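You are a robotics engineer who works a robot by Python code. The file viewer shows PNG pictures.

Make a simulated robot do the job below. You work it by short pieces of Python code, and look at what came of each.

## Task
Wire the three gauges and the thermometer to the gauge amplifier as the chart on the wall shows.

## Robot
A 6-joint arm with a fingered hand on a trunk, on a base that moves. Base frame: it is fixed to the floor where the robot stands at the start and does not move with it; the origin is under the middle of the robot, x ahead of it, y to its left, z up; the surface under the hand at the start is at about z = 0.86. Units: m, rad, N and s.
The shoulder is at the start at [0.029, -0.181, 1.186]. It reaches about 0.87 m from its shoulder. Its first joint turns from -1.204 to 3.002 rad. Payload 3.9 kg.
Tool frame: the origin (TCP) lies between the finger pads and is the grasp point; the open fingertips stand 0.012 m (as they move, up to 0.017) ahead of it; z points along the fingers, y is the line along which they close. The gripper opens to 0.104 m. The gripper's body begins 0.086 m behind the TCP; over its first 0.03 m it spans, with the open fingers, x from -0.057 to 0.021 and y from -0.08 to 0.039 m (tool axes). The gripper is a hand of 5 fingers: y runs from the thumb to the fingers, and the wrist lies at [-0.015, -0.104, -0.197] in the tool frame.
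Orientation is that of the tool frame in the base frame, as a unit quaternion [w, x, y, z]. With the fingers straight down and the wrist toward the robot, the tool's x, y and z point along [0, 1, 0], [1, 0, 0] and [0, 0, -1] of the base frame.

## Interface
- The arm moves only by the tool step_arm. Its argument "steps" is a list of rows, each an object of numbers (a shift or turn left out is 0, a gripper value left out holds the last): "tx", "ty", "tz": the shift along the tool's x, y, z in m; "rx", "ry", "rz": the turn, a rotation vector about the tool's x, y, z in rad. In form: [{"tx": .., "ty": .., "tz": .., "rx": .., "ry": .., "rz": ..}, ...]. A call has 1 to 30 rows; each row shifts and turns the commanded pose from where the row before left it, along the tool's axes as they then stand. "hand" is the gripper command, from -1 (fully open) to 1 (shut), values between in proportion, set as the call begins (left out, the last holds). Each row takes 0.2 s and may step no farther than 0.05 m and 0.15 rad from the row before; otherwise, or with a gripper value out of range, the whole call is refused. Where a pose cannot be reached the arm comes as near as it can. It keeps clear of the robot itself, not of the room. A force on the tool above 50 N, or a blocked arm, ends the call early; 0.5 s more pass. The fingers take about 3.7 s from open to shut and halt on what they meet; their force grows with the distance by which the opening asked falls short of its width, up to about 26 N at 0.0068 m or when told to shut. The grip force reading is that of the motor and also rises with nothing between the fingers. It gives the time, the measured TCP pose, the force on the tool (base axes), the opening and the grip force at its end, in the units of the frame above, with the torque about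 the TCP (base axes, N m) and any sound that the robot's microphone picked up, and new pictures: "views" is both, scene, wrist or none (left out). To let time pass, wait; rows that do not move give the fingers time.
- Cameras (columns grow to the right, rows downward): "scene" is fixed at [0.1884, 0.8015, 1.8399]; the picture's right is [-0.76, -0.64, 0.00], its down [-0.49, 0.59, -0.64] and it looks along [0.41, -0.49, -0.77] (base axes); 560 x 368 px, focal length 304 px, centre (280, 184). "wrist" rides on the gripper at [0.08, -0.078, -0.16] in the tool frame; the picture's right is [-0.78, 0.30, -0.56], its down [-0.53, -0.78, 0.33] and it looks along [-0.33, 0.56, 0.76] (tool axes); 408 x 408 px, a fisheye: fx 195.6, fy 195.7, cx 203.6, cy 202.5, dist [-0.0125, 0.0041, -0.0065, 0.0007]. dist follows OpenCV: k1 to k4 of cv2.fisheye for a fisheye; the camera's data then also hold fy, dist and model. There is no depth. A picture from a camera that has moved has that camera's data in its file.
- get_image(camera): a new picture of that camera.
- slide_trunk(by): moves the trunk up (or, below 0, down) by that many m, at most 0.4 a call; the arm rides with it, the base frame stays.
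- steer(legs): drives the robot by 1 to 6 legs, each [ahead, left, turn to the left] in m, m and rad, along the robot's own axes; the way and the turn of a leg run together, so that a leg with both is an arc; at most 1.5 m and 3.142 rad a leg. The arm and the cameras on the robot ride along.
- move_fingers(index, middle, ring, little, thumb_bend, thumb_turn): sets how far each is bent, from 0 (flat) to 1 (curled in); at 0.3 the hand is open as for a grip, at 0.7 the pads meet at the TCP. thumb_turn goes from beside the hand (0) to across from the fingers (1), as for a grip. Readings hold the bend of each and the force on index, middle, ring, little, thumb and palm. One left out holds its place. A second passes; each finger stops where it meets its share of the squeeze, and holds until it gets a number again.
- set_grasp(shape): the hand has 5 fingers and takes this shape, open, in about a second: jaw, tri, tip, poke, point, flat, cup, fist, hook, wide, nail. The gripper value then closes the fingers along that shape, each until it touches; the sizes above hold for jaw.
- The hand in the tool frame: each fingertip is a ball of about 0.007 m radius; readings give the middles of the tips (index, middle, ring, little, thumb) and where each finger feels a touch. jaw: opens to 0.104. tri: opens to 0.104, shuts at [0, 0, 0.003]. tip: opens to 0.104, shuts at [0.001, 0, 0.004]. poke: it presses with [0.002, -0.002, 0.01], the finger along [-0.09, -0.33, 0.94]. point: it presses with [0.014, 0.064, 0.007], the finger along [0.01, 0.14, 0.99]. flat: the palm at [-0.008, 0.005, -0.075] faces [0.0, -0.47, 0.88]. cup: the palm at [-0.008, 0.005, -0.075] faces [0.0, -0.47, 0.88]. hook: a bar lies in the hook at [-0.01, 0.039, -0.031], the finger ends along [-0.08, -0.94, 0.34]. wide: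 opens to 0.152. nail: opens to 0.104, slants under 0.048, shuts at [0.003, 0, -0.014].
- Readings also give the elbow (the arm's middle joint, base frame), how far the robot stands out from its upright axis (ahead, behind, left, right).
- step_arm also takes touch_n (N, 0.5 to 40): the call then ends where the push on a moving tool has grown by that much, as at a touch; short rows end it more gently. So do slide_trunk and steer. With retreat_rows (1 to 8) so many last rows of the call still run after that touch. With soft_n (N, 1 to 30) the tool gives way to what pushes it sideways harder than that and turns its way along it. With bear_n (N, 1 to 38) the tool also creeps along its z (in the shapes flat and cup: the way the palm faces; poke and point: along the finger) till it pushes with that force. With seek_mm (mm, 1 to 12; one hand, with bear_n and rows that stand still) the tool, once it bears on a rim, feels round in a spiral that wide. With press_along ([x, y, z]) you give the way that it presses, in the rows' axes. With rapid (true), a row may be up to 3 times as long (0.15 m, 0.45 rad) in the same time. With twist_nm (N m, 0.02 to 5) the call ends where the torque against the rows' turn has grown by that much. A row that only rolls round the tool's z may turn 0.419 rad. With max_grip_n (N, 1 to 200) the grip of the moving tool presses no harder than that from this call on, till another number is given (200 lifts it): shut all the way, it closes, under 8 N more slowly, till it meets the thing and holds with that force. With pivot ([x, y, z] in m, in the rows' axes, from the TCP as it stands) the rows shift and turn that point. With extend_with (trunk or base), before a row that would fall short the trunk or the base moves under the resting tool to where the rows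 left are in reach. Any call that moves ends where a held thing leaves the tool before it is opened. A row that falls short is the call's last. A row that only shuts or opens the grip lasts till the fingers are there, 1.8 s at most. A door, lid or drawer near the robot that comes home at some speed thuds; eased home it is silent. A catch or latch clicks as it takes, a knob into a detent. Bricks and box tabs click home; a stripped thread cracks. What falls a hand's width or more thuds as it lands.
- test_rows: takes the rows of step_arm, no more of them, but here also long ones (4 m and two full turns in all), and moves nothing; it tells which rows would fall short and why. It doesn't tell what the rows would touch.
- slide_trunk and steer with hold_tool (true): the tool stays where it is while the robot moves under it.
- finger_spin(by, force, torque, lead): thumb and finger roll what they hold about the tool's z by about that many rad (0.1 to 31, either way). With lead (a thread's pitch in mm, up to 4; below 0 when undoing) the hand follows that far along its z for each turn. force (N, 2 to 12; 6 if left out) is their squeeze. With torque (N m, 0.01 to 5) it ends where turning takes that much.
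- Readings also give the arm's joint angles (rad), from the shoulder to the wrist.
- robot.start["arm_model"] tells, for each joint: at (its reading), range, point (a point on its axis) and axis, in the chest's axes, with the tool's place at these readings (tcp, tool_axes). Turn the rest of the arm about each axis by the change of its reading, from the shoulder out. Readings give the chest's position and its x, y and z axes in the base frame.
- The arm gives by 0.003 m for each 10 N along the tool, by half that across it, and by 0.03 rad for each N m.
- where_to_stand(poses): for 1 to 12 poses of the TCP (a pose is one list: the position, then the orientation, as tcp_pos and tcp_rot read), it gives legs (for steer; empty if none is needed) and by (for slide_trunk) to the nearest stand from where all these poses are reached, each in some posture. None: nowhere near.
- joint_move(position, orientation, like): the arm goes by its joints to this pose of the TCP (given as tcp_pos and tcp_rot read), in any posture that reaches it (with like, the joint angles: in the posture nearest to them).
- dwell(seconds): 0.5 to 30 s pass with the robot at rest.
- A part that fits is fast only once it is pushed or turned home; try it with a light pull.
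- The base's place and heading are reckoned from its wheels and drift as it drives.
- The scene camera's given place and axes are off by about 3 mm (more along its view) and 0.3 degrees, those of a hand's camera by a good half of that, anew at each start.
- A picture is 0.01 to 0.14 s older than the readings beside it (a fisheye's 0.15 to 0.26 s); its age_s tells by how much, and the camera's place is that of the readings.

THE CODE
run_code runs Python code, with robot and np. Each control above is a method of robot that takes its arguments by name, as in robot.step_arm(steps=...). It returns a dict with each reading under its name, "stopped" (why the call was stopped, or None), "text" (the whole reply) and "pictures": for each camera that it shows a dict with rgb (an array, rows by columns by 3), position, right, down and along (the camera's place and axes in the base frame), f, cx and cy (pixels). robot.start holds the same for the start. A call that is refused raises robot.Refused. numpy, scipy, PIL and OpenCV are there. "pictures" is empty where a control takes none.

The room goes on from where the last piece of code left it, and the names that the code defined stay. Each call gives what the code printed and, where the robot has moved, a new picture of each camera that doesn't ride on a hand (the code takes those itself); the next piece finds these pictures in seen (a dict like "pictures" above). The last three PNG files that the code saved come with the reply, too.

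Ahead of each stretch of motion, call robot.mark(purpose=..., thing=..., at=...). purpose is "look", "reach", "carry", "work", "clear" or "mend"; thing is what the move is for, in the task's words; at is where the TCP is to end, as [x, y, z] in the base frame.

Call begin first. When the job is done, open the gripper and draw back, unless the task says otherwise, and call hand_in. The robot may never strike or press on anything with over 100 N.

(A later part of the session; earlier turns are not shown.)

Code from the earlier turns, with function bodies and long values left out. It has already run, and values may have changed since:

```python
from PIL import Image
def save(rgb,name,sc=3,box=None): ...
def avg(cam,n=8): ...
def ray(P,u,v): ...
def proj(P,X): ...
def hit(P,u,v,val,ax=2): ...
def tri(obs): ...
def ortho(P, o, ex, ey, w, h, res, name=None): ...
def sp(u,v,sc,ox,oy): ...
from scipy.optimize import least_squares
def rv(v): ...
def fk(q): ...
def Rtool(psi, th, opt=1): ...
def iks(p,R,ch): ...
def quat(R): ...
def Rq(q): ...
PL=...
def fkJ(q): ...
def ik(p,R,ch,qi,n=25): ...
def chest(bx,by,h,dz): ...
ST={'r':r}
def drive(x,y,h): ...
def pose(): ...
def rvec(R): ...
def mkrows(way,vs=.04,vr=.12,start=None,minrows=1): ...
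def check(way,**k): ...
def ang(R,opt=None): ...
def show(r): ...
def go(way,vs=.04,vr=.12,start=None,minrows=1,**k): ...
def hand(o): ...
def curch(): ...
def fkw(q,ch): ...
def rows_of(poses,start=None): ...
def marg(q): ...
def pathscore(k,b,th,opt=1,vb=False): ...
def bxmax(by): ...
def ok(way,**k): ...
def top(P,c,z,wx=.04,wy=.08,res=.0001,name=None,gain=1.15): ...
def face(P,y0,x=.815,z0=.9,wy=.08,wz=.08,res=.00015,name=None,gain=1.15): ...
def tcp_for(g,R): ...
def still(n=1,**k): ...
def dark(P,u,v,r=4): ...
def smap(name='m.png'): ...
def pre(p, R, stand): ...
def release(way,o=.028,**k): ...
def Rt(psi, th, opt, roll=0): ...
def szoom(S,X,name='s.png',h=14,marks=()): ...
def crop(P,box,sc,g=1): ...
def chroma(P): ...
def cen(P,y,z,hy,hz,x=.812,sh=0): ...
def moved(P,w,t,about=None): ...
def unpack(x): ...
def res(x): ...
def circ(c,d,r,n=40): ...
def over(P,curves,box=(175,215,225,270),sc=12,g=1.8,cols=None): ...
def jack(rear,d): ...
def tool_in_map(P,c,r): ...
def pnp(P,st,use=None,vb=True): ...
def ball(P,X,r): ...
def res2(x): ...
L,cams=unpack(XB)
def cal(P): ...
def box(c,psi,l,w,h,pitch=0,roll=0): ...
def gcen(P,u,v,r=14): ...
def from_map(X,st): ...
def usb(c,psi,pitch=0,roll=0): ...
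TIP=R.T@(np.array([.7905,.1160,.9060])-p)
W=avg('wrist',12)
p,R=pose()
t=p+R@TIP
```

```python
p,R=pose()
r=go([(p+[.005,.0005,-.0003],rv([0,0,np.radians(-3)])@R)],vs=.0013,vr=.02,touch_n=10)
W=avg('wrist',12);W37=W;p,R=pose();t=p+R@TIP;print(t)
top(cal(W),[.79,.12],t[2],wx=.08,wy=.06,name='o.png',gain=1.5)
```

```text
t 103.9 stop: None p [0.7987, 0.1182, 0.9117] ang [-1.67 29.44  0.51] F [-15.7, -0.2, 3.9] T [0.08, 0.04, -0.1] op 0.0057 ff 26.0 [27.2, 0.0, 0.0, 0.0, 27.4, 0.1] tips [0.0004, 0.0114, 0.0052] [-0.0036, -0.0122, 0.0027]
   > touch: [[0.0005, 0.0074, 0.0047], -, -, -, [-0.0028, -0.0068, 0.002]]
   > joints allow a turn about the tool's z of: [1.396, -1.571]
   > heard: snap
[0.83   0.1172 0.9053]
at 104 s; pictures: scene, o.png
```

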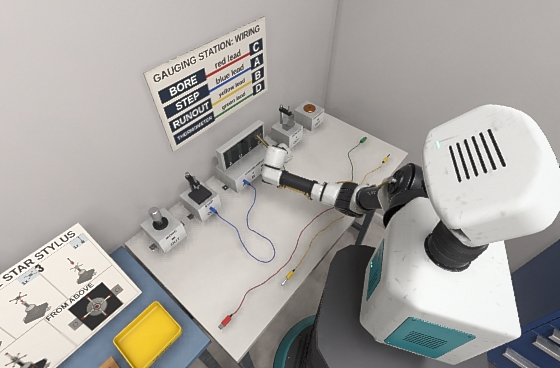

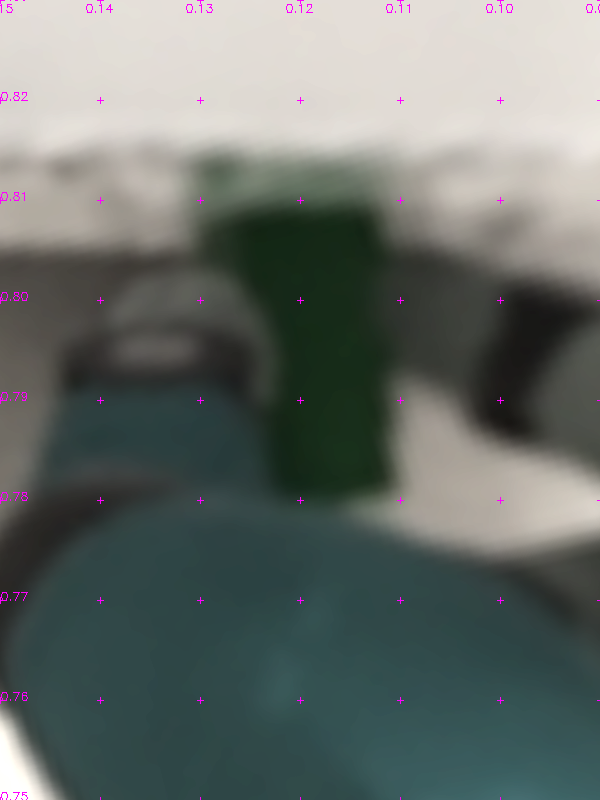

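```python
p,R=pose()
r=go([(p+[-.013,0,0],R)],vs=.0035)
W=avg('wrist',12);top(cal(W),[.79,.12],.905,wx=.08,wy=.06,name='o.png',gain=1.5)
PL['greenR']=([.578,-.277],-90,-.226)
for h in (.1,.2,.3,.4):
    print(h,[(round(float(by),2),round(float(pathscore('greenR',(min(.14,bxmax(by)),by,h,.15),33,-1)),2)) for by in np.arange(-.02,.25,.04)])
```

```text
t 105.6 stop: None p [0.7934, 0.1185, 0.9104] ang [-1.14 29.91  0.29] F [3.1, 0.6, 0.3] T [-0.02, 0.0, 0.04] op 0.0063 ff 22.2 [15.1, 0.1, 0.0, 0.1, 15.6, 0.1] tips [0.0004, 0.0114, 0.0052] [-0.0002, -0.0134, 0.0034]
   > touch: [[0.0009, 0.0067, 0.0046], -, -, -, [-0.0004, -0.0089, 0.0029]]
   > joints allow a turn about the tool's z of: [1.396, -5.236]
0.1 [(-0.02, -0.17), (0.02, -0.03), (0.06, 0.1), (0.1, -1.0), (0.14, -1.0), (0.18, -1.0), (0.22, -1.0)]
0.2 [(-0.02, -0.07), (0.02, 0.07), (0.06, 0.22), (0.1, 0.2), (0.14, -1.0), (0.18, -1.0), (0.22, -1.0)]
0.3 [(-0.02, 0.04), (0.02, 0.19), (0.06, 0.35), (0.1, 0.32), (0.14, 0.11), (0.18, -1.0), (0.22, -1.0)]
0.4 [(-0.02, 0.16), (0.02, 0.32), (0.06, 0.17), (0.1, -1.0), (0.14, -1.0), (0.18, -1.0), (0.22, -1.0)]
at 106 s; pictures: scene, o.png
```

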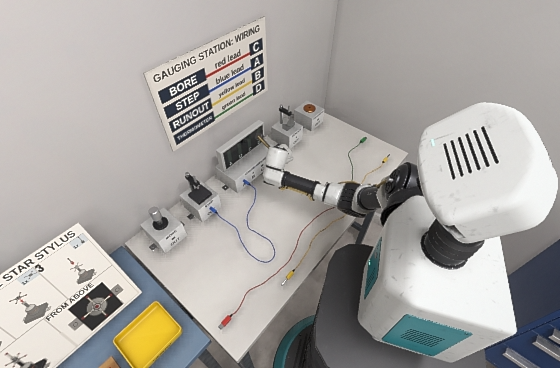

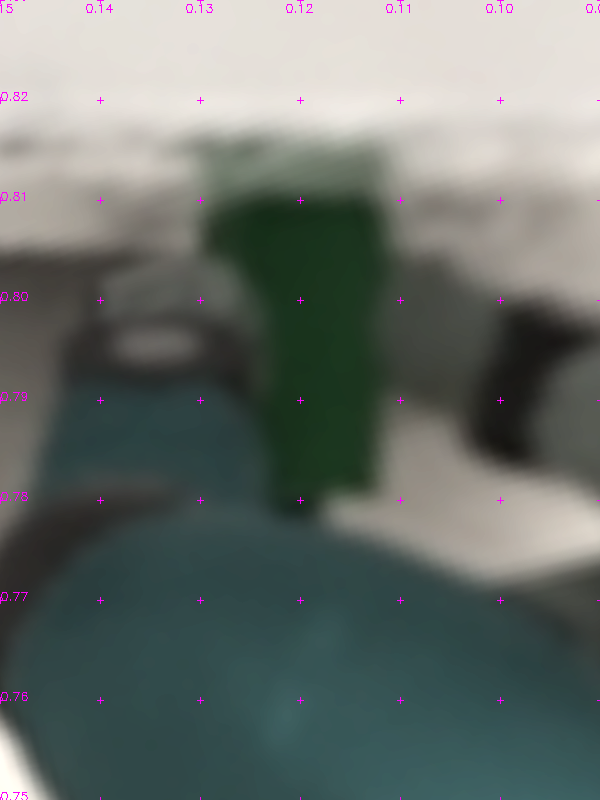

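```python
stand=(.135,.04,.33)
print(pathscore('greenR',(*stand,.15),33,-1,True))
p,R=pose();a,b=pre([.565,-.225,.945],Rtool(-90,33,-1),stand);print(a)
way=[(p+[-.025,0,.04],R),(a,b)]
if ok(way):
    robot.mark(purpose='clear',thing='green lead plug in amplifier socket D',at=[float(x) for x in a])
    still(1,hand=hand(.03));ST['opt']=-1
    go(way)
    robot.mark(purpose='reach',thing='green lead, free plug',at=[0.578,-0.275,0.872])
    r=drive(*stand);show(r);print(r['robot x, y, heading'])
    W=avg('wrist',12);W38=W;save(W['rgb'],'w2.png',2.5);top(cal(W),[.578,-.28],.8658,wx=.07,wy=.11,name='o.png',gain=1.3);S=smap()
```

```text
[ 0.44  0.68  0.    1.13  1.3  -1.15 -1.84] [ 0.4  -0.28  1.12] [ 0.71 -0.33  1.08]
[ 0.05  0.86  0.    1.55  1.43 -0.95 -1.63] [ 0.32 -0.35  1.12] [ 0.64 -0.33  1.08]
[-0.31  0.85  0.    1.88  0.63 -0.64 -0.6 ] [ 0.25 -0.38  1.12] [ 0.55 -0.29  1.08]
[-0.38  0.64  0.    1.99 -0.03 -0.91  0.07] [ 0.2  -0.34  1.08] [ 0.49 -0.23  1.08]
[-0.32  0.42  0.    2.   -0.37 -1.3   0.39] [ 0.18 -0.28  1.04] [ 0.47 -0.18  1.08]
[-0.32  0.36  0.    1.89 -0.43 -1.19  0.41] [ 0.18 -0.26  1.03] [ 0.47 -0.18  1.04]
0.3131873622069796
[0.5882 0.2452 0.945 ]
every row is in reach
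t 107.0 stop: None p [0.7932, 0.1186, 0.9108] ang [-1.17 29.8   0.4 ] F [0.1, -0.5, -0.3] T [0.0, 0.03, -0.01] op 0.0305 ff 0.0 [0.1, 0.0, 0.0, 0.0, 0.0, 0.1] tips [0.0008, 0.0234, 0.004] [0.0004, -0.0234, 0.0032]
   > mean force: [1.02, 0.11, 0.25]
   > joints allow a turn about the tool's z of: [1.396, -5.236]
t 111.2 stop: None p [0.5872, 0.2464, 0.9442] ang [-86.2   33.13  -0.03] F [0.7, 0.2, -0.4] T [-0.02, 0.01, 0.01] op 0.0305 ff 0.0 [0.1, 0.1, 0.0, 0.0, 0.1, 0.0] tips [0.0008, 0.0234, 0.004] [0.0004, -0.0234, 0.0032]
   > joints allow a turn about the tool's z of: [0.524, -1.745]
t 114.9 stop: None p [0.5649, -0.2345, 0.9448] ang [-90.43  32.85  -0.04] F [0.6, 0.0, 0.3] T [0.01, 0.0, 0.02] op 0.0305 ff 0.0 [0.0, 0.1, 0.1, 0.1, 0.0, 0.1] tips [0.0008, 0.0234, 0.004] [0.0004, -0.0234, 0.0032]
[0.1393, 0.0271, 0.318]
at 115 s; pictures: scene, w2.png, o.png, m.png
```

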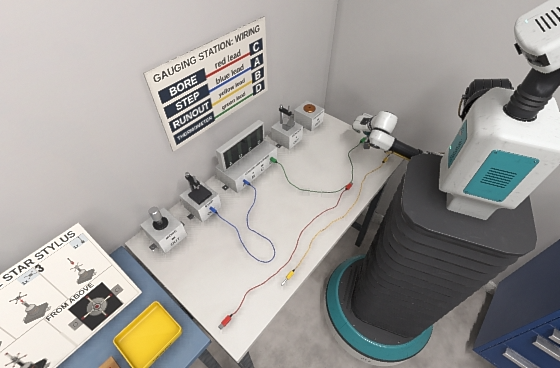

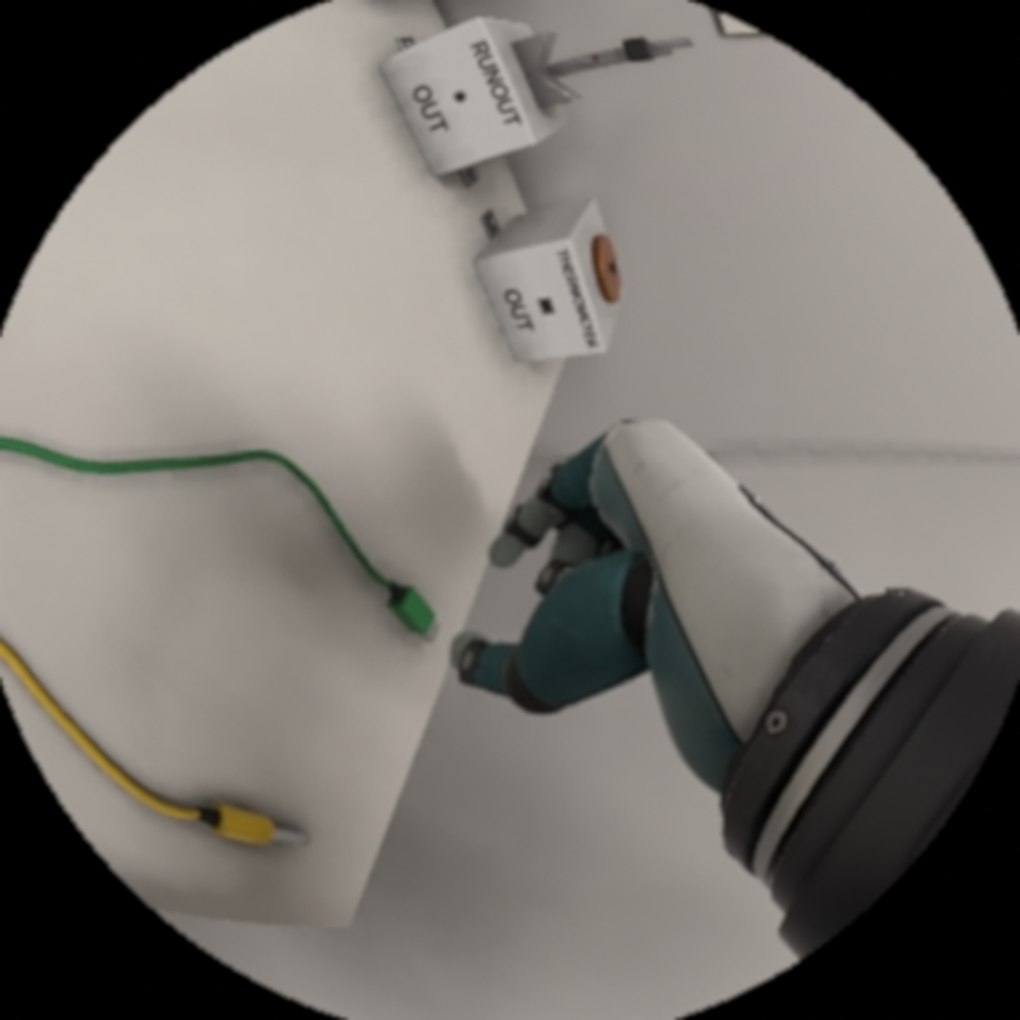

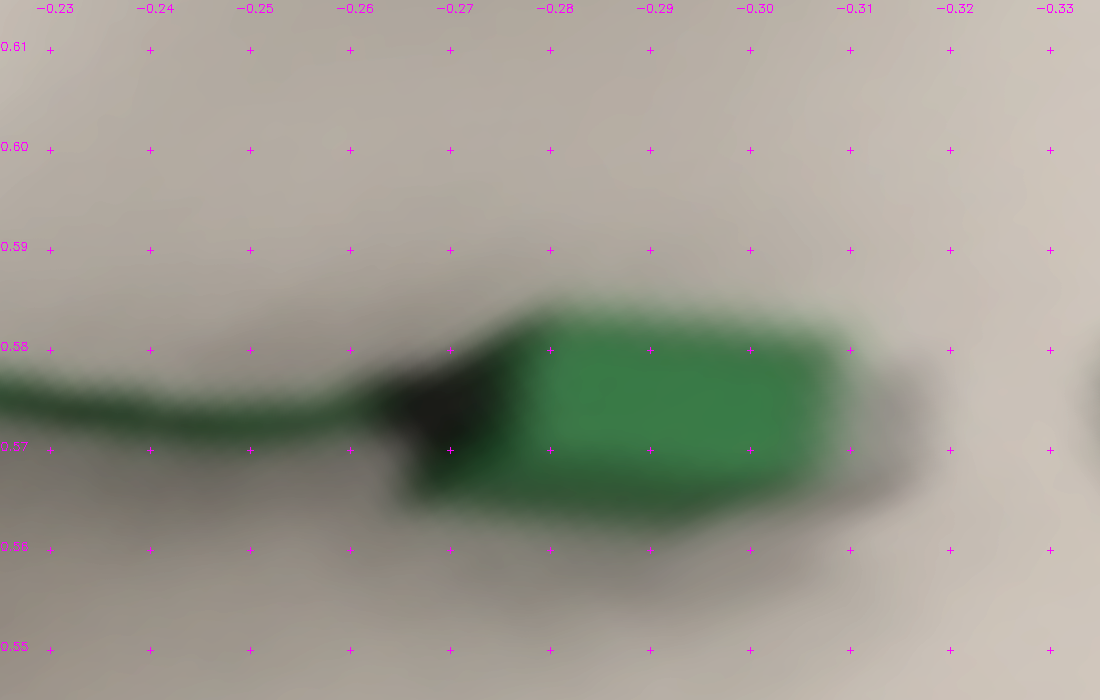

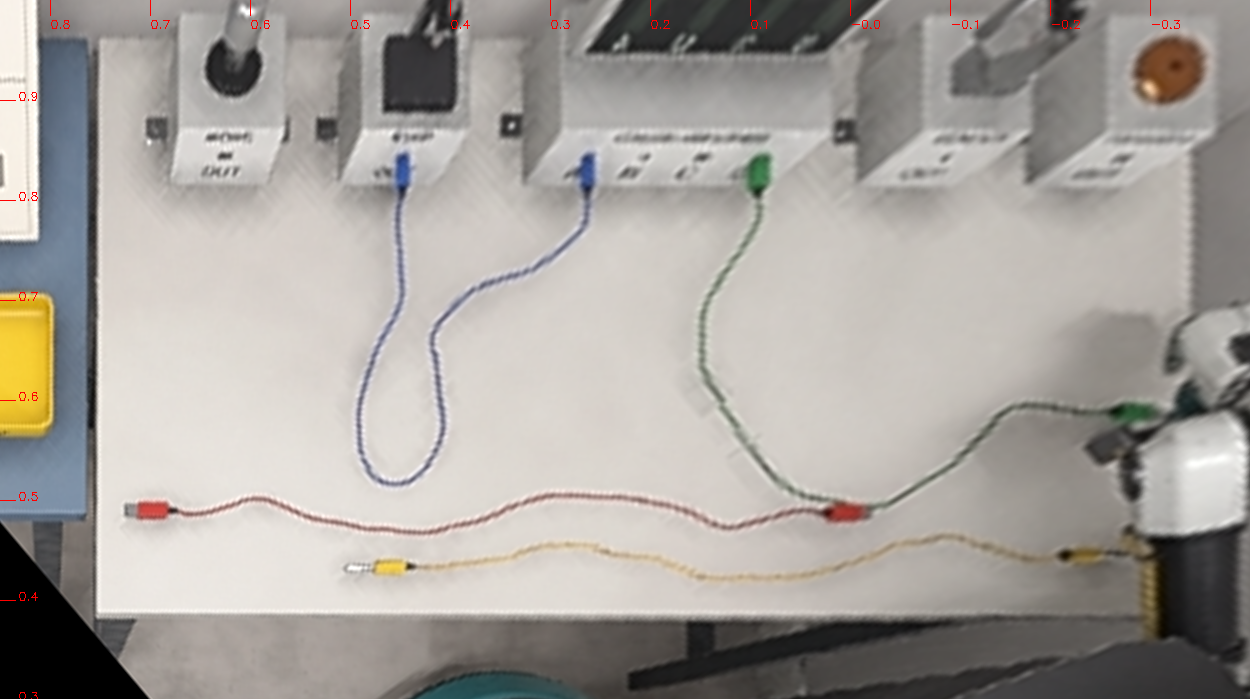

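```python
c38,s3=pnp(W38,[0,.005,.012,.01],use=['sRUN','oRUN','sTH','oTH']);ST3=[*s3,.002];print(s3,from_map(L['sTH'],ST3))
face(c38,-.14,.812,wy=.3,wz=.1,res=.00025,name='f.png',gain=1.3)
R=Rt(-96,33,-1)
t=tcp_for([.5733,-.286,0],R)
way=[([t[0]-.003,t[1]+.008,.90],R),([t[0],t[1],.880],R)]
if ok(way):
    go(way,vs=.025)
    W=avg('wrist',12);W39=W;top(cal(W),[.573,-.285],.8658,wx=.07,wy=.11,name='o.png',gain=1.4)
    p,R=pose();print([p+R@np.array(ST['r']['fingertips'][i]) for i in (0,4)])
```

```text
pnp ['sRUN', 'oRUN', 'sTH', 'oTH'] 1.4 [ 0.0006 -0.0006  0.0004 -0.      0.0001  0.0003 -0.0009  0.006   0.0099]
[-0.0009  0.011   0.0219] [ 0.8011 -0.2373  0.9044]
every row is in reach
t 116.5 stop: None p [0.5729, -0.2841, 0.8792] ang [-95.99  33.13   0.34] F [-0.2, -0.8, -1.1] T [-0.03, -0.01, 0.01] op 0.0305 ff 0.1 [0.0, 0.0, 0.0, 0.0, 0.1, 0.0] tips [0.0008, 0.0234, 0.004] [0.0004, -0.0234, 0.0032]
   > joints allow a turn about the tool's z of: [1.745, -1.92]
[array([ 0.596 , -0.2881,  0.8756]), array([ 0.5495, -0.2831,  0.8762])]
at 116 s; pictures: scene, f.png, o.png
```

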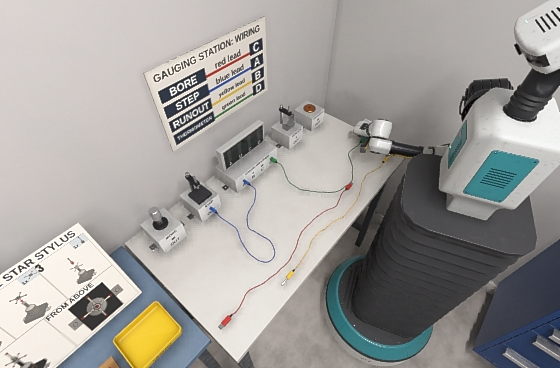

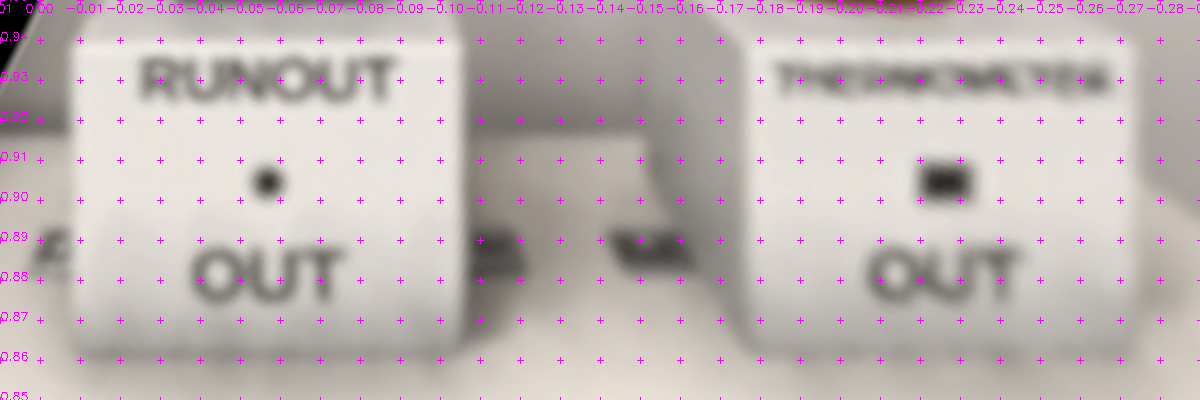

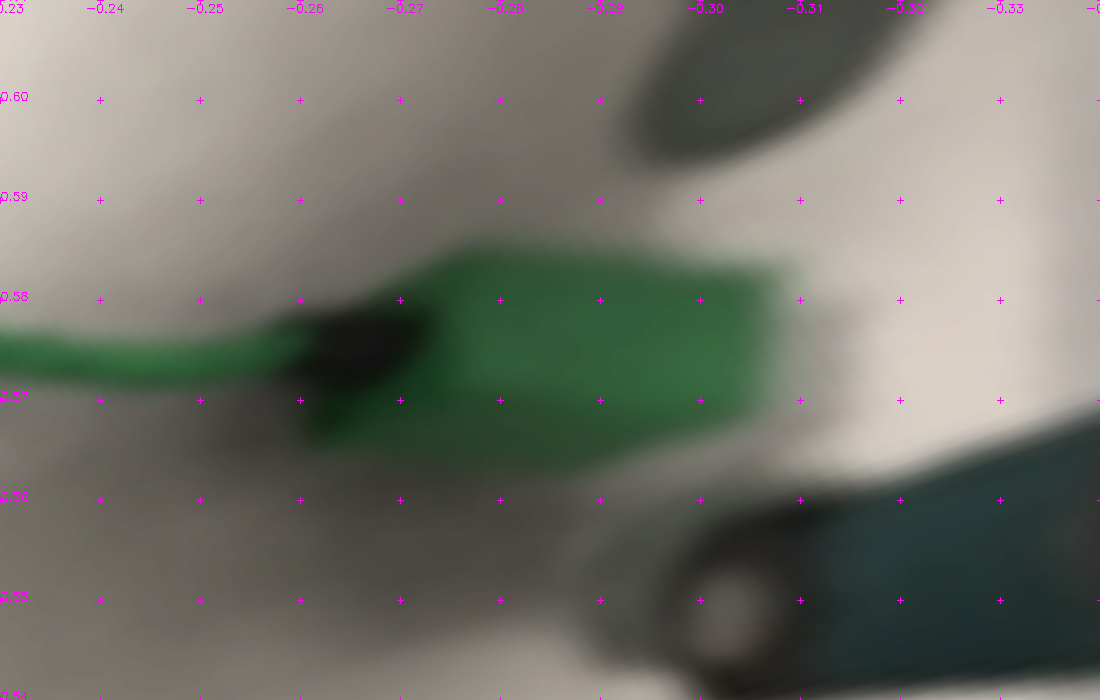

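```python
p,R=pose()
r=go([(p+[.0012,.001,-.009],Rt(-95.7,33,-1))],vs=.0025,touch_n=6)
if r['force'][2]<1.5 and not r['stopped']:
    p,R=pose();r=go([(p+[0,0,-.003],R)],vs=.002,touch_n=3)
r=still(1,hand=1)
W=avg('wrist',12);W40=W;r40=r;top(cal(W),[.573,-.285],.8658,wx=.07,wy=.11,name='o.png',gain=1.5)
```

```text
t 117.6 stop: None p [0.5746, -0.2823, 0.8723] ang [-95.89  32.94  -0.46] F [0.1, -1.1, 3.0] T [-0.01, -0.05, 0.01] op 0.0305 ff 0.0 [2.1, 0.1, 0.1, 0.0, 0.4, 0.1] tips [-0.0001, 0.0217, 0.0037] [0.0004, -0.0234, 0.0032]
   > touch: [[0.0029, 0.0239, 0.0116], -, -, -, [0.004, -0.026, 0.0121]]
   > joints allow a turn about the tool's z of: [1.745, -1.92]
t 119.4 stop: None p [0.576, -0.2824, 0.8721] ang [-95.82  32.89   0.03] F [0.7, 0.1, 4.6] T [-0.04, -0.07, -0.03] op 0.0072 ff 26.6 [31.1, 0.0, 0.0, 0.1, 25.8, 0.0] tips [0.0009, 0.0117, 0.004] [0.0002, -0.0113, 0.002]
   > mean force: [1.3, 0.14, 4.42]
   > touch: [[0.0007, 0.0089, 0.0061], -, -, -, [0.0, -0.0074, 0.0023]]
   > joints allow a turn about the tool's z of: [1.745, -1.92]
at 119 s; pictures: scene, o.png
```

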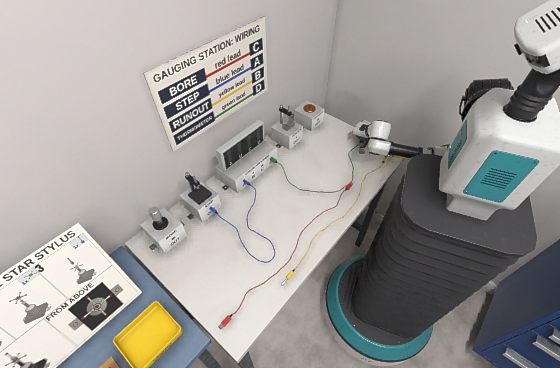

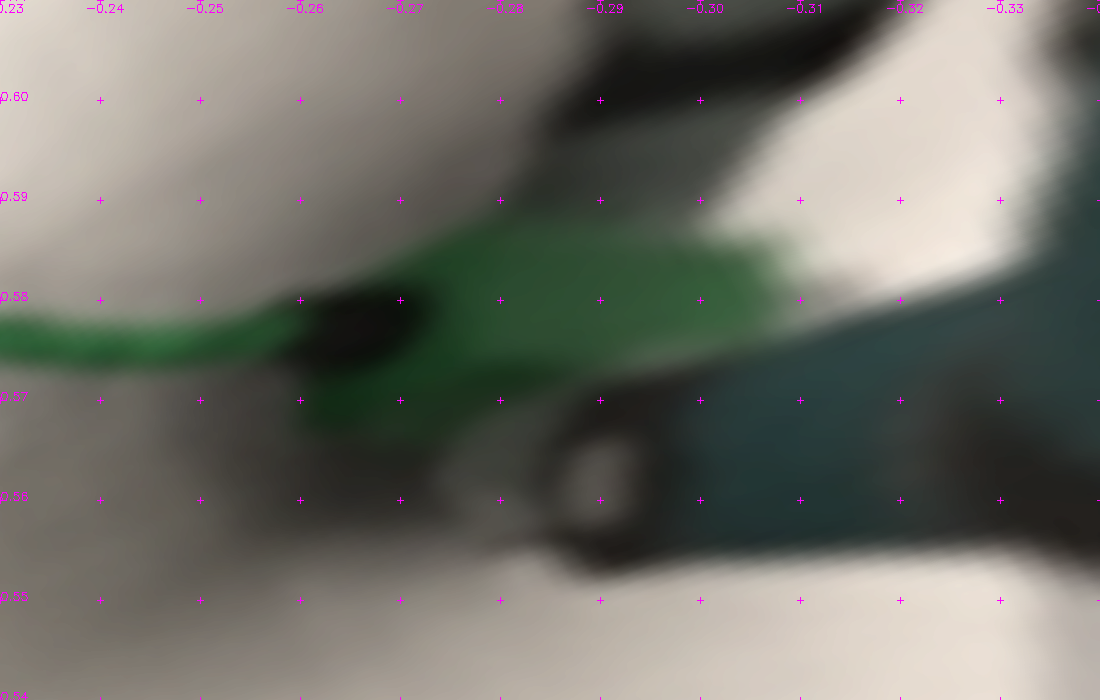

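```python
def inhand(r,c,psi,pitch=0,roll=0):
    p,R=np.array(r['tcp_pos']),Rq(r['tcp_rot']);Q=rv([0,0,np.radians(psi)])@rv([0,-np.radians(pitch),0])@rv([np.radians(roll),0,0]);return R.T@(np.array(c)-p),R.T@Q
def plugw(H,p,R):
    Q=R@H[1];return p+R@H[0],np.degrees(np.arctan2(Q[1,0],Q[0,0])),np.degrees(np.arcsin(Q[2,0])),np.degrees(np.arctan2(Q[2,1],Q[2,2]))
H=inhand(r40,[.5766,-.2848,.8658],-96.5);TIP=H[0]+H[1]@[.028,0,0];print(TIP)
sk=from_map(L['sTH'],ST3);p,R=pose();st=(p+[0,0,-.0025],R)
R=Rt(-.6,33,-1);tg=sk+[-.022,.017,.021]-R@TIP
way=[([.585,-.28,.905],Rt(-90,33,-1)),([.675,-.255,.93],Rt(-40,33,-1)),(tg,R)]
if ok(way,vs=.03,start=st):
    robot.mark(purpose='carry',thing='green lead plug to the thermometer',at=[0.784,-0.237,0.911])
    go(way,vs=.03,start=st)
    W=avg('wrist',12);W41=W;r41=ST['r']
    c,_=pnp(W,ST3);pm,Rm=tool_in_map(W,c,ST['r']);print(pm,ang(Rm),pm+Rm@TIP-L['sTH'])
    b=(172,215,217,260)
    Image.fromarray(np.vstack([np.hstack([over(cal(P),usb(*plugw(H,np.array(r_['tcp_pos']),Rq(r_['tcp_rot']))),box=b,sc=12,g=1.8),over(P,[],box=b,sc=12,g=1.8)]) for P,r_ in ((W40,r40),(W41,r41))])).save('w.png')
    save(W['rgb'],'w2.png',2.5);S=smap()
```

```text
[-0.022   0.0005  0.0218]
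every row is in reach
t 123.1 stop: None p [0.7475, -0.2209, 0.9314] ang [-0.76 32.77 -0.14] F [-0.9, -0.9, -0.5] T [0.03, 0.0, 0.03] op 0.0102 ff 11.7 [12.1, 0.0, 0.0, 0.1, 12.1, 0.1] tips [0.0009, 0.0117, 0.004] [0.0023, -0.0117, 0.0028]
   > touch: [[0.0011, 0.0082, 0.0038], -, -, -, [0.0024, -0.0076, 0.0029]]
   > joints allow a turn about the tool's z of: [4.189, -1.571]
pnp ['sRUN', 'oRUN'] 2.4 [-0.0009  0.0016 -0.0008  0.0001 -0.0003 -0.0006  0.0004 -0.0016  0.0006]
[ 0.7587 -0.2133  0.9305] [ 0.49 32.68 -0.19] [-0.023   0.0139  0.0197]
at 123 s; pictures: scene, w.png, w2.png, m.png
```

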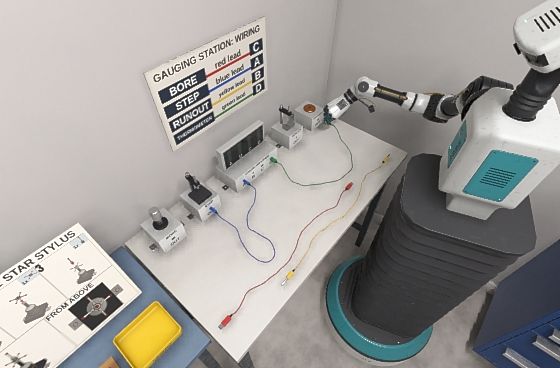

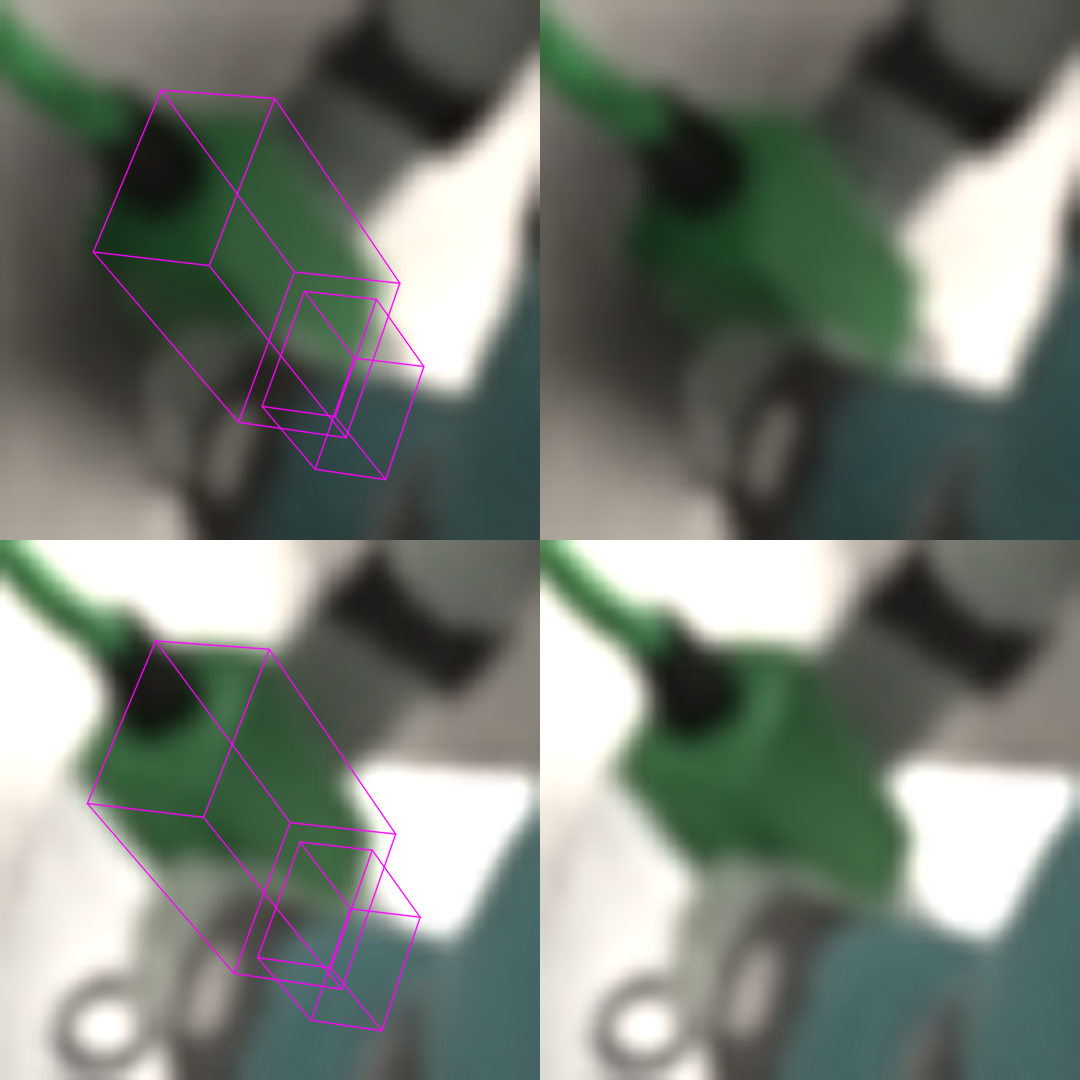

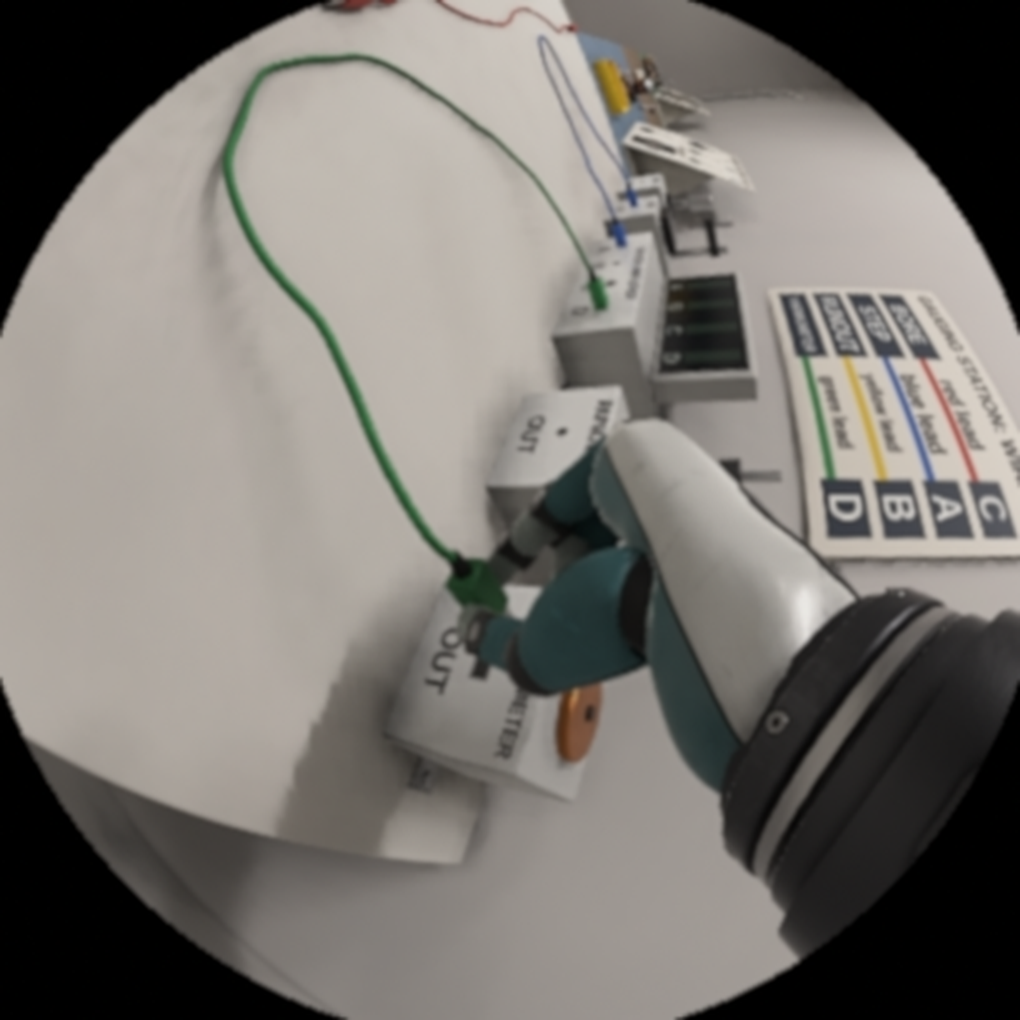

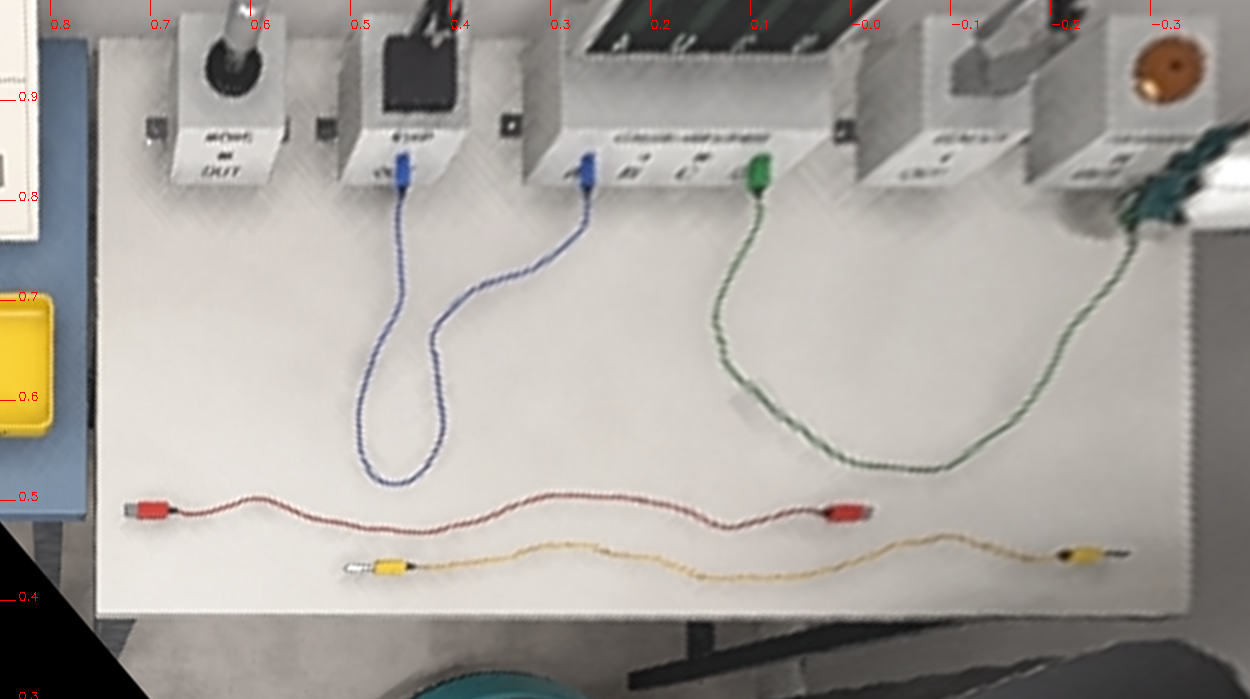

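```python
def camtool(P,r):
    p,R=np.array(r['tcp_pos']),Rq(r['tcp_rot']);D=dict(cal(P));D['position']=R.T@(D['position']-p)
    for a in ('right','down','along'):D[a]=R.T@D[a]
    return D
CT=camtool(W40,r40)
def dfit(H,pts,dpx,yaw0=0):
    pts=np.array(pts);g=np.array([0,0,.003]);u0=proj(CT,H[0]+pts@H[1].T)
    def new(e):
        Q=H[1]@rv(np.radians(e[:3]))@H[1].T;return g+Q@(H[0]-g)+H[1]@e[3:]*.001,Q@H[1]
    f=lambda e:np.r_[((proj(CT,new(e)[0]+pts@new(e)[1].T)-u0-np.array(dpx))/.35).ravel(),(e-[0,0,yaw0,0,0,0])/[2,2,3,1,1,.7]]
    so=least_squares(f,np.zeros(6));print('roll,pitchdown,yaw,t',so.x.round(2),so.cost);return new(so.x)
UP=[[-.015,.008,.0055],[-.015,-.008,-.0055],[.015,.008,.0055],[-.015,-.008,.0055],[-.018,0,0]]
H2=dfit(H,UP,np.array([[-5,-3],[-12,-15],[-9,7],[-10,-15],[-5,-16]])/12,-3)
TIP2=H2[0]+H2[1]@[.028,0,0];print(Rm@(TIP2-TIP),plugw(H2,pm,Rm))
A=np.hstack([face(c,-.235,.812,wy=.1,wz=.1,res=.00017,gain=1.3),face(c38,-.235,.812,wy=.1,wz=.1,res=.00017,gain=1.3)]);Image.fromarray(A).save('f.png');print(L['sTH'])
```

```text
roll,pitchdown,yaw,t [ 0.63 -0.1  -3.12 -0.67 -0.16 -0.61] 1.7559399370030038
[-0.0007 -0.0017 -0.0005] (array([ 0.7604, -0.2126,  0.9236]), np.float64(-3.3112483525022283), np.float64(-0.11032618201922938), np.float64(0.39965241921520434))
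[ 0.812  -0.2264  0.9044]
at 123 s; pictures: f.png
```

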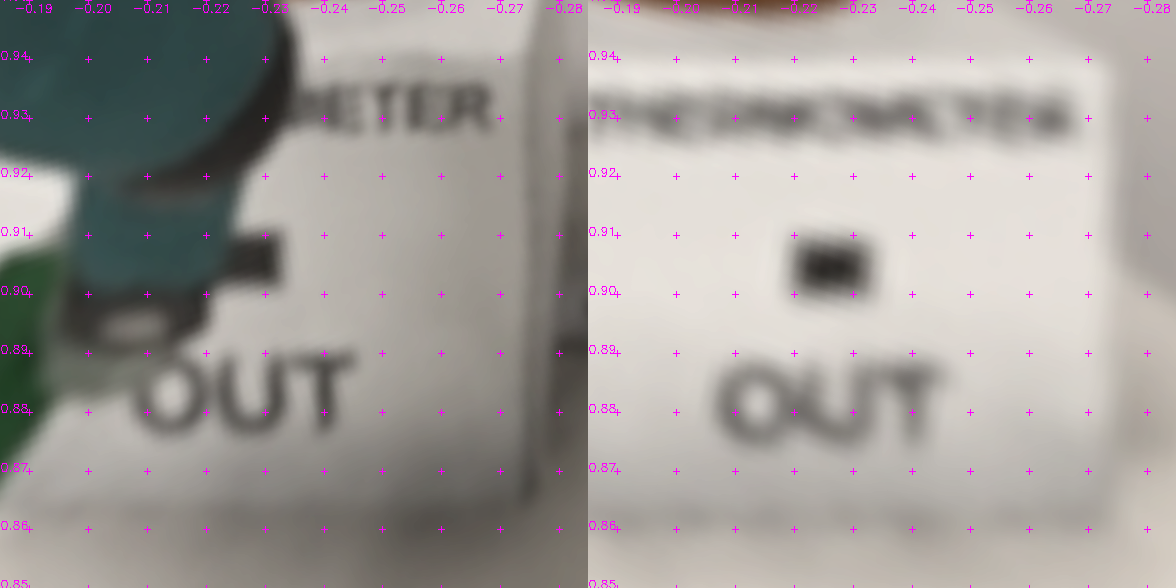

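```python
def align(H,pm,Rm,sock,gap,nose):
    # robot-frame pose that puts the plug square, its nose gap before the socket
    p,R=pose();Q=R@Rm.T;Rn=H[1].T;pn=np.array(sock)-[gap+nose,0,0]-Rn@H[0];return p+Q@(pn-pm),Q@Rn
a,b=align(H2,pm,Rm,[.812,-.226,.9057],.005,.028);print(a,ang(b))
go([(a,b)],vs=.012)
W=avg('wrist',12);W42=W
c,_=pnp(W,ST3);pm,Rm=tool_in_map(W,c,ST['r']);print(pm+Rm@TIP2,plugw(H2,pm,Rm))
A=np.hstack([face(c,-.235,.812,wy=.1,wz=.1,res=.00017,gain=1.5),face(c38,-.235,.812,wy=.1,wz=.1,res=.00017,gain=1.3)]);Image.fromarray(A).save('f.png')
Image.fromarray(np.hstack([crop(P,(172,215,217,260),12,1.8) for P in (W41,W42)])).save('w.png')
```

```text
[ 0.7658 -0.2347  0.9136] [ 2.55 32.86 -0.55]
t 125.2 stop: None p [0.7676, -0.2362, 0.9149] ang [ 2.99 33.12 -0.41] F [0.0, -0.3, 0.0] T [0.02, 0.02, 0.01] op 0.0096 ff 11.9 [11.4, 0.0, 0.0, 0.0, 11.2, 0.0] tips [0.0009, 0.0117, 0.004] [0.0002, -0.0131, 0.0029]
   > touch: [[0.0011, 0.0073, 0.0039], -, -, -, [0.0004, -0.0081, 0.0025]]
   > joints allow a turn about the tool's z of: [1.222, -1.396]
pnp ['sRUN', 'oRUN'] 5.5 [ 0.0006  0.0006 -0.0003  0.0002  0.     -0.0001  0.0007  0.0001  0.0011]
[ 0.8096 -0.2249  0.908 ] (array([ 0.7816, -0.2252,  0.9079]), np.float64(0.48859310524700017), np.float64(0.31071274163883256), np.float64(0.2376814611302967))
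at 125 s; pictures: scene, f.png, w.png
```

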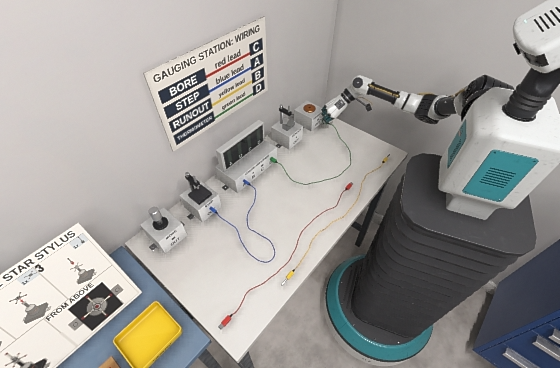

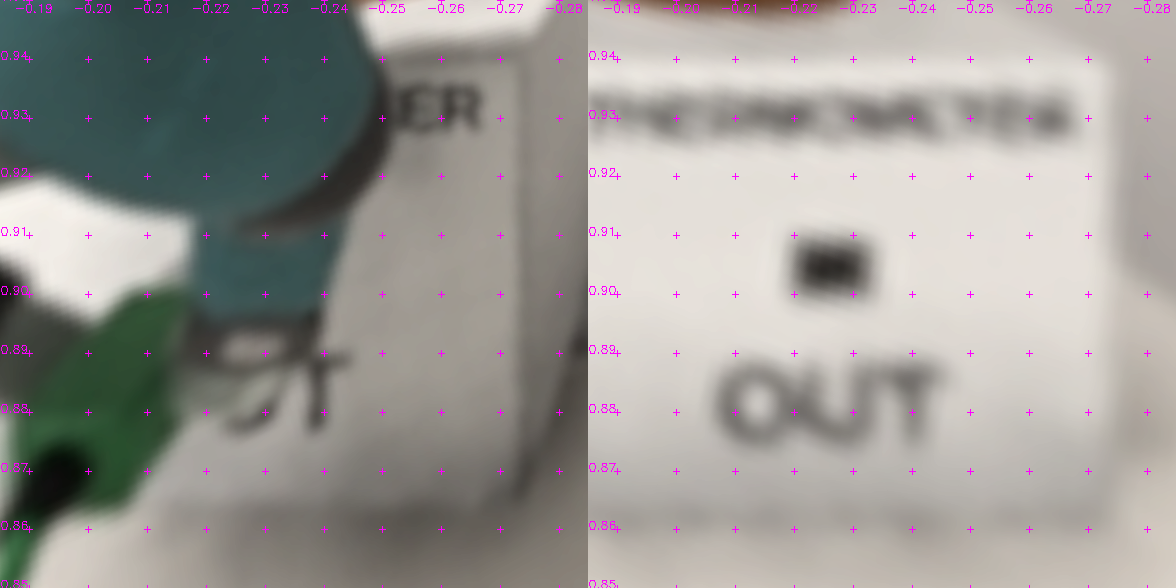

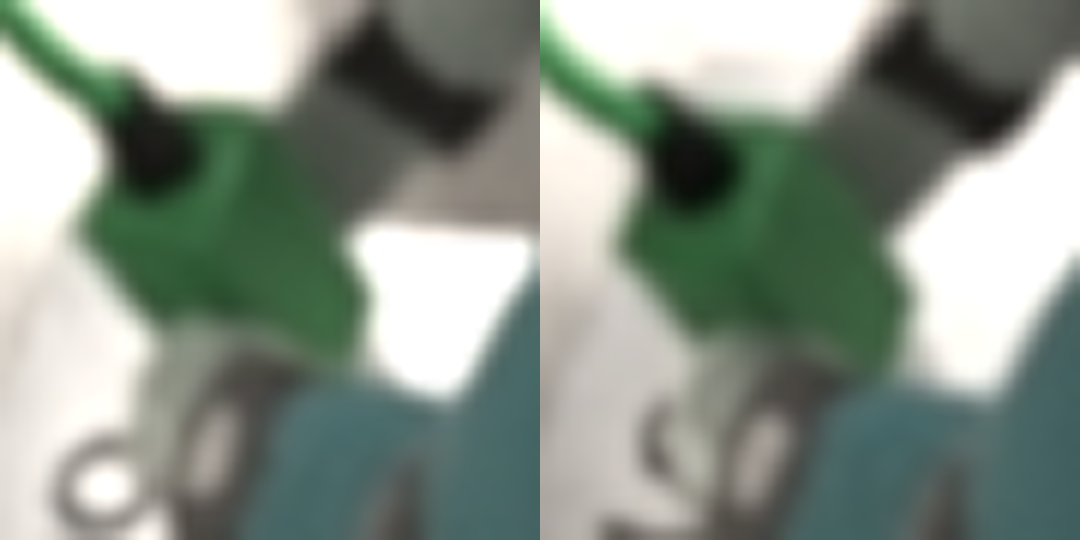

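```python
H3=dfit(H2,UP,np.array([[0,11],[-2,12],[1,0],[0,12],[0,12]])/12,2)
robot.mark(purpose='work',thing='green lead plug into the thermometer socket',at=[0.784,-0.237,0.912])
a,b=align(H3,pm,Rm,[.812,-.2255,.9058],.0025,.028);a2,_=align(H3,pm,Rm,[.812,-.2255,.9058],-.008,.028);print(a-pose()[0],ang(b))
go([(a,b),(a2,b)],vs=.002,vr=.02,touch_n=3)
W=avg('wrist',12);W43=W
c,_=pnp(W,ST3);pm,Rm=tool_in_map(W,c,ST['r']);print(pm+Rm@(H3[0]+H3[1]@[.028,0,0]),plugw(H3,pm,Rm))
A=np.hstack([face(c,-.235,.812,wy=.1,wz=.1,res=.00017,gain=1.5),face(c38,-.235,.812,wy=.1,wz=.1,res=.00017,gain=1.3)]);Image.fromarray(A).save('f.png')
Image.fromarray(np.hstack([crop(P,(172,215,217,260),12,1.8) for P in (W42,W43)])).save('w.png')
```

```text
roll,pitchdown,yaw,t [ 0.46  0.35  1.72  0.35 -0.41  0.06] 0.4820913894514356
[-0.0004  0.0002 -0.0021] [ 0.77 33.13 -1.1 ]
t 127.3 stop: None p [0.7766, -0.2362, 0.9121] ang [ 0.57 32.88 -0.89] F [-0.4, 0.4, -0.3] T [0.01, 0.01, -0.02] op 0.0087 ff 11.6 [11.0, 0.0, 0.0, 0.0, 10.9, 0.1] tips [0.0009, 0.0117, 0.004] [0.0002, -0.0115, 0.0025]
   > touch: [[0.0009, 0.0087, 0.004], -, -, -, [-0.0001, -0.0067, 0.0029]]
   > joints allow a turn about the tool's z of: [1.222, -1.571]
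pnp ['sRUN', 'oRUN'] 2.3 [-0.0011  0.0016 -0.0007  0.0001 -0.0004 -0.0006  0.0004 -0.0019  0.0006]
[ 0.8181 -0.2282  0.9042] (array([ 0.7901, -0.2281,  0.9043]), np.float64(-0.2539052469697775), np.float64(-0.3089258204778115), np.float64(0.107217917455182))
at 127 s; pictures: scene, f.png, w.png
```

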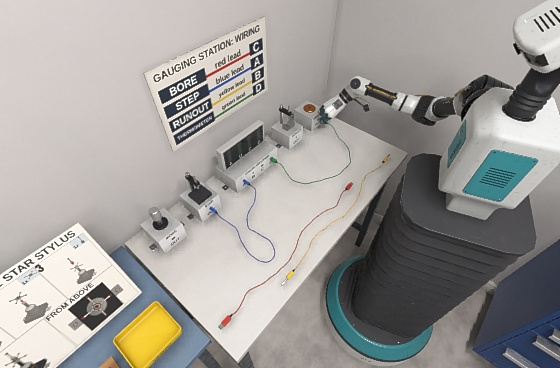

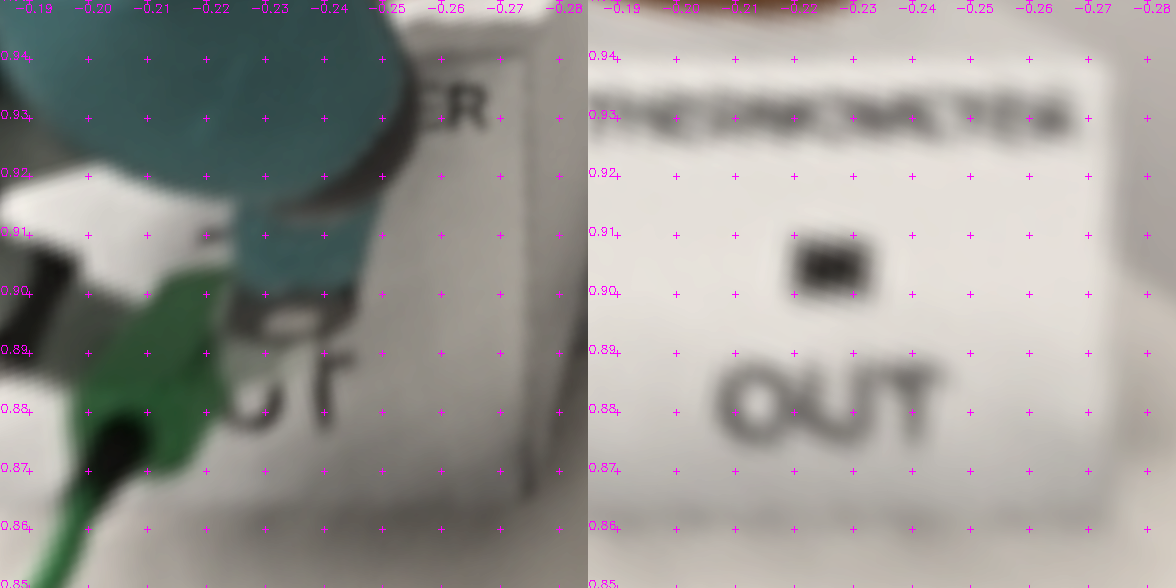

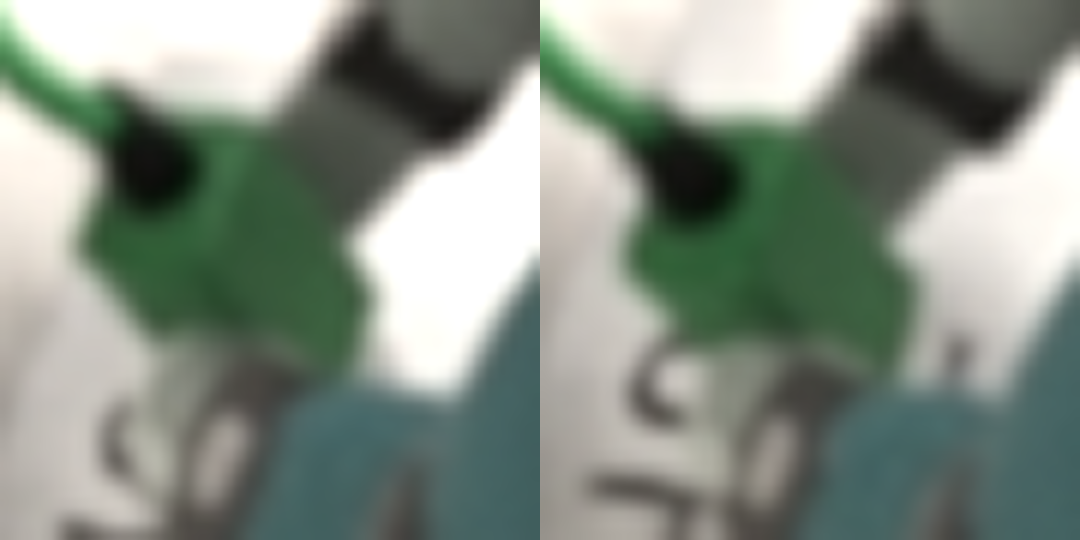

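```python
p,R=pose()
r=go([(p+[.002,.0018,.001],R),(p+[.018,.0015,.001],R)],vs=.002,touch_n=21)
W=avg('wrist',12);W44=W
c,_=pnp(W,ST3);pm,Rm=tool_in_map(W,c,ST['r']);print(pm+Rm@(H3[0]+H3[1]@[.028,0,0]),plugw(H3,pm,Rm))
Image.fromarray(np.hstack([crop(P,(172,215,217,260),12,1.8) for P in (W43,W44)])).save('w.png')
```

```text
t 130.2 stop: None p [0.7885, -0.2309, 0.9133] ang [ 0.78 32.52 -0.59] F [-14.1, 5.9, 1.3] T [0.02, 0.02, 0.02] op 0.0078 ff 26.4 [29.0, 0.0, 0.1, 0.0, 30.6, 0.1] tips [0.0003, 0.0158, 0.0049] [0.0085, -0.0039, 0.0002]
   > touch: [[0.0012, 0.0132, 0.0039], -, -, -, [0.006, -0.0008, 0.001]]
   > joints allow a turn about the tool's z of: [1.222, -1.396]
pnp ['sRUN', 'oRUN'] 3.5 [ 0.0002  0.0009 -0.0002  0.0001  0.     -0.0002  0.0005  0.      0.0009]
[ 0.8302 -0.22    0.9058] (array([ 0.8022, -0.22  ,  0.9061]), np.float64(-0.005996353883213389), np.float64(-0.6417366991065653), np.float64(0.46938778072984677))
at 131 s; pictures: scene, w.png
```

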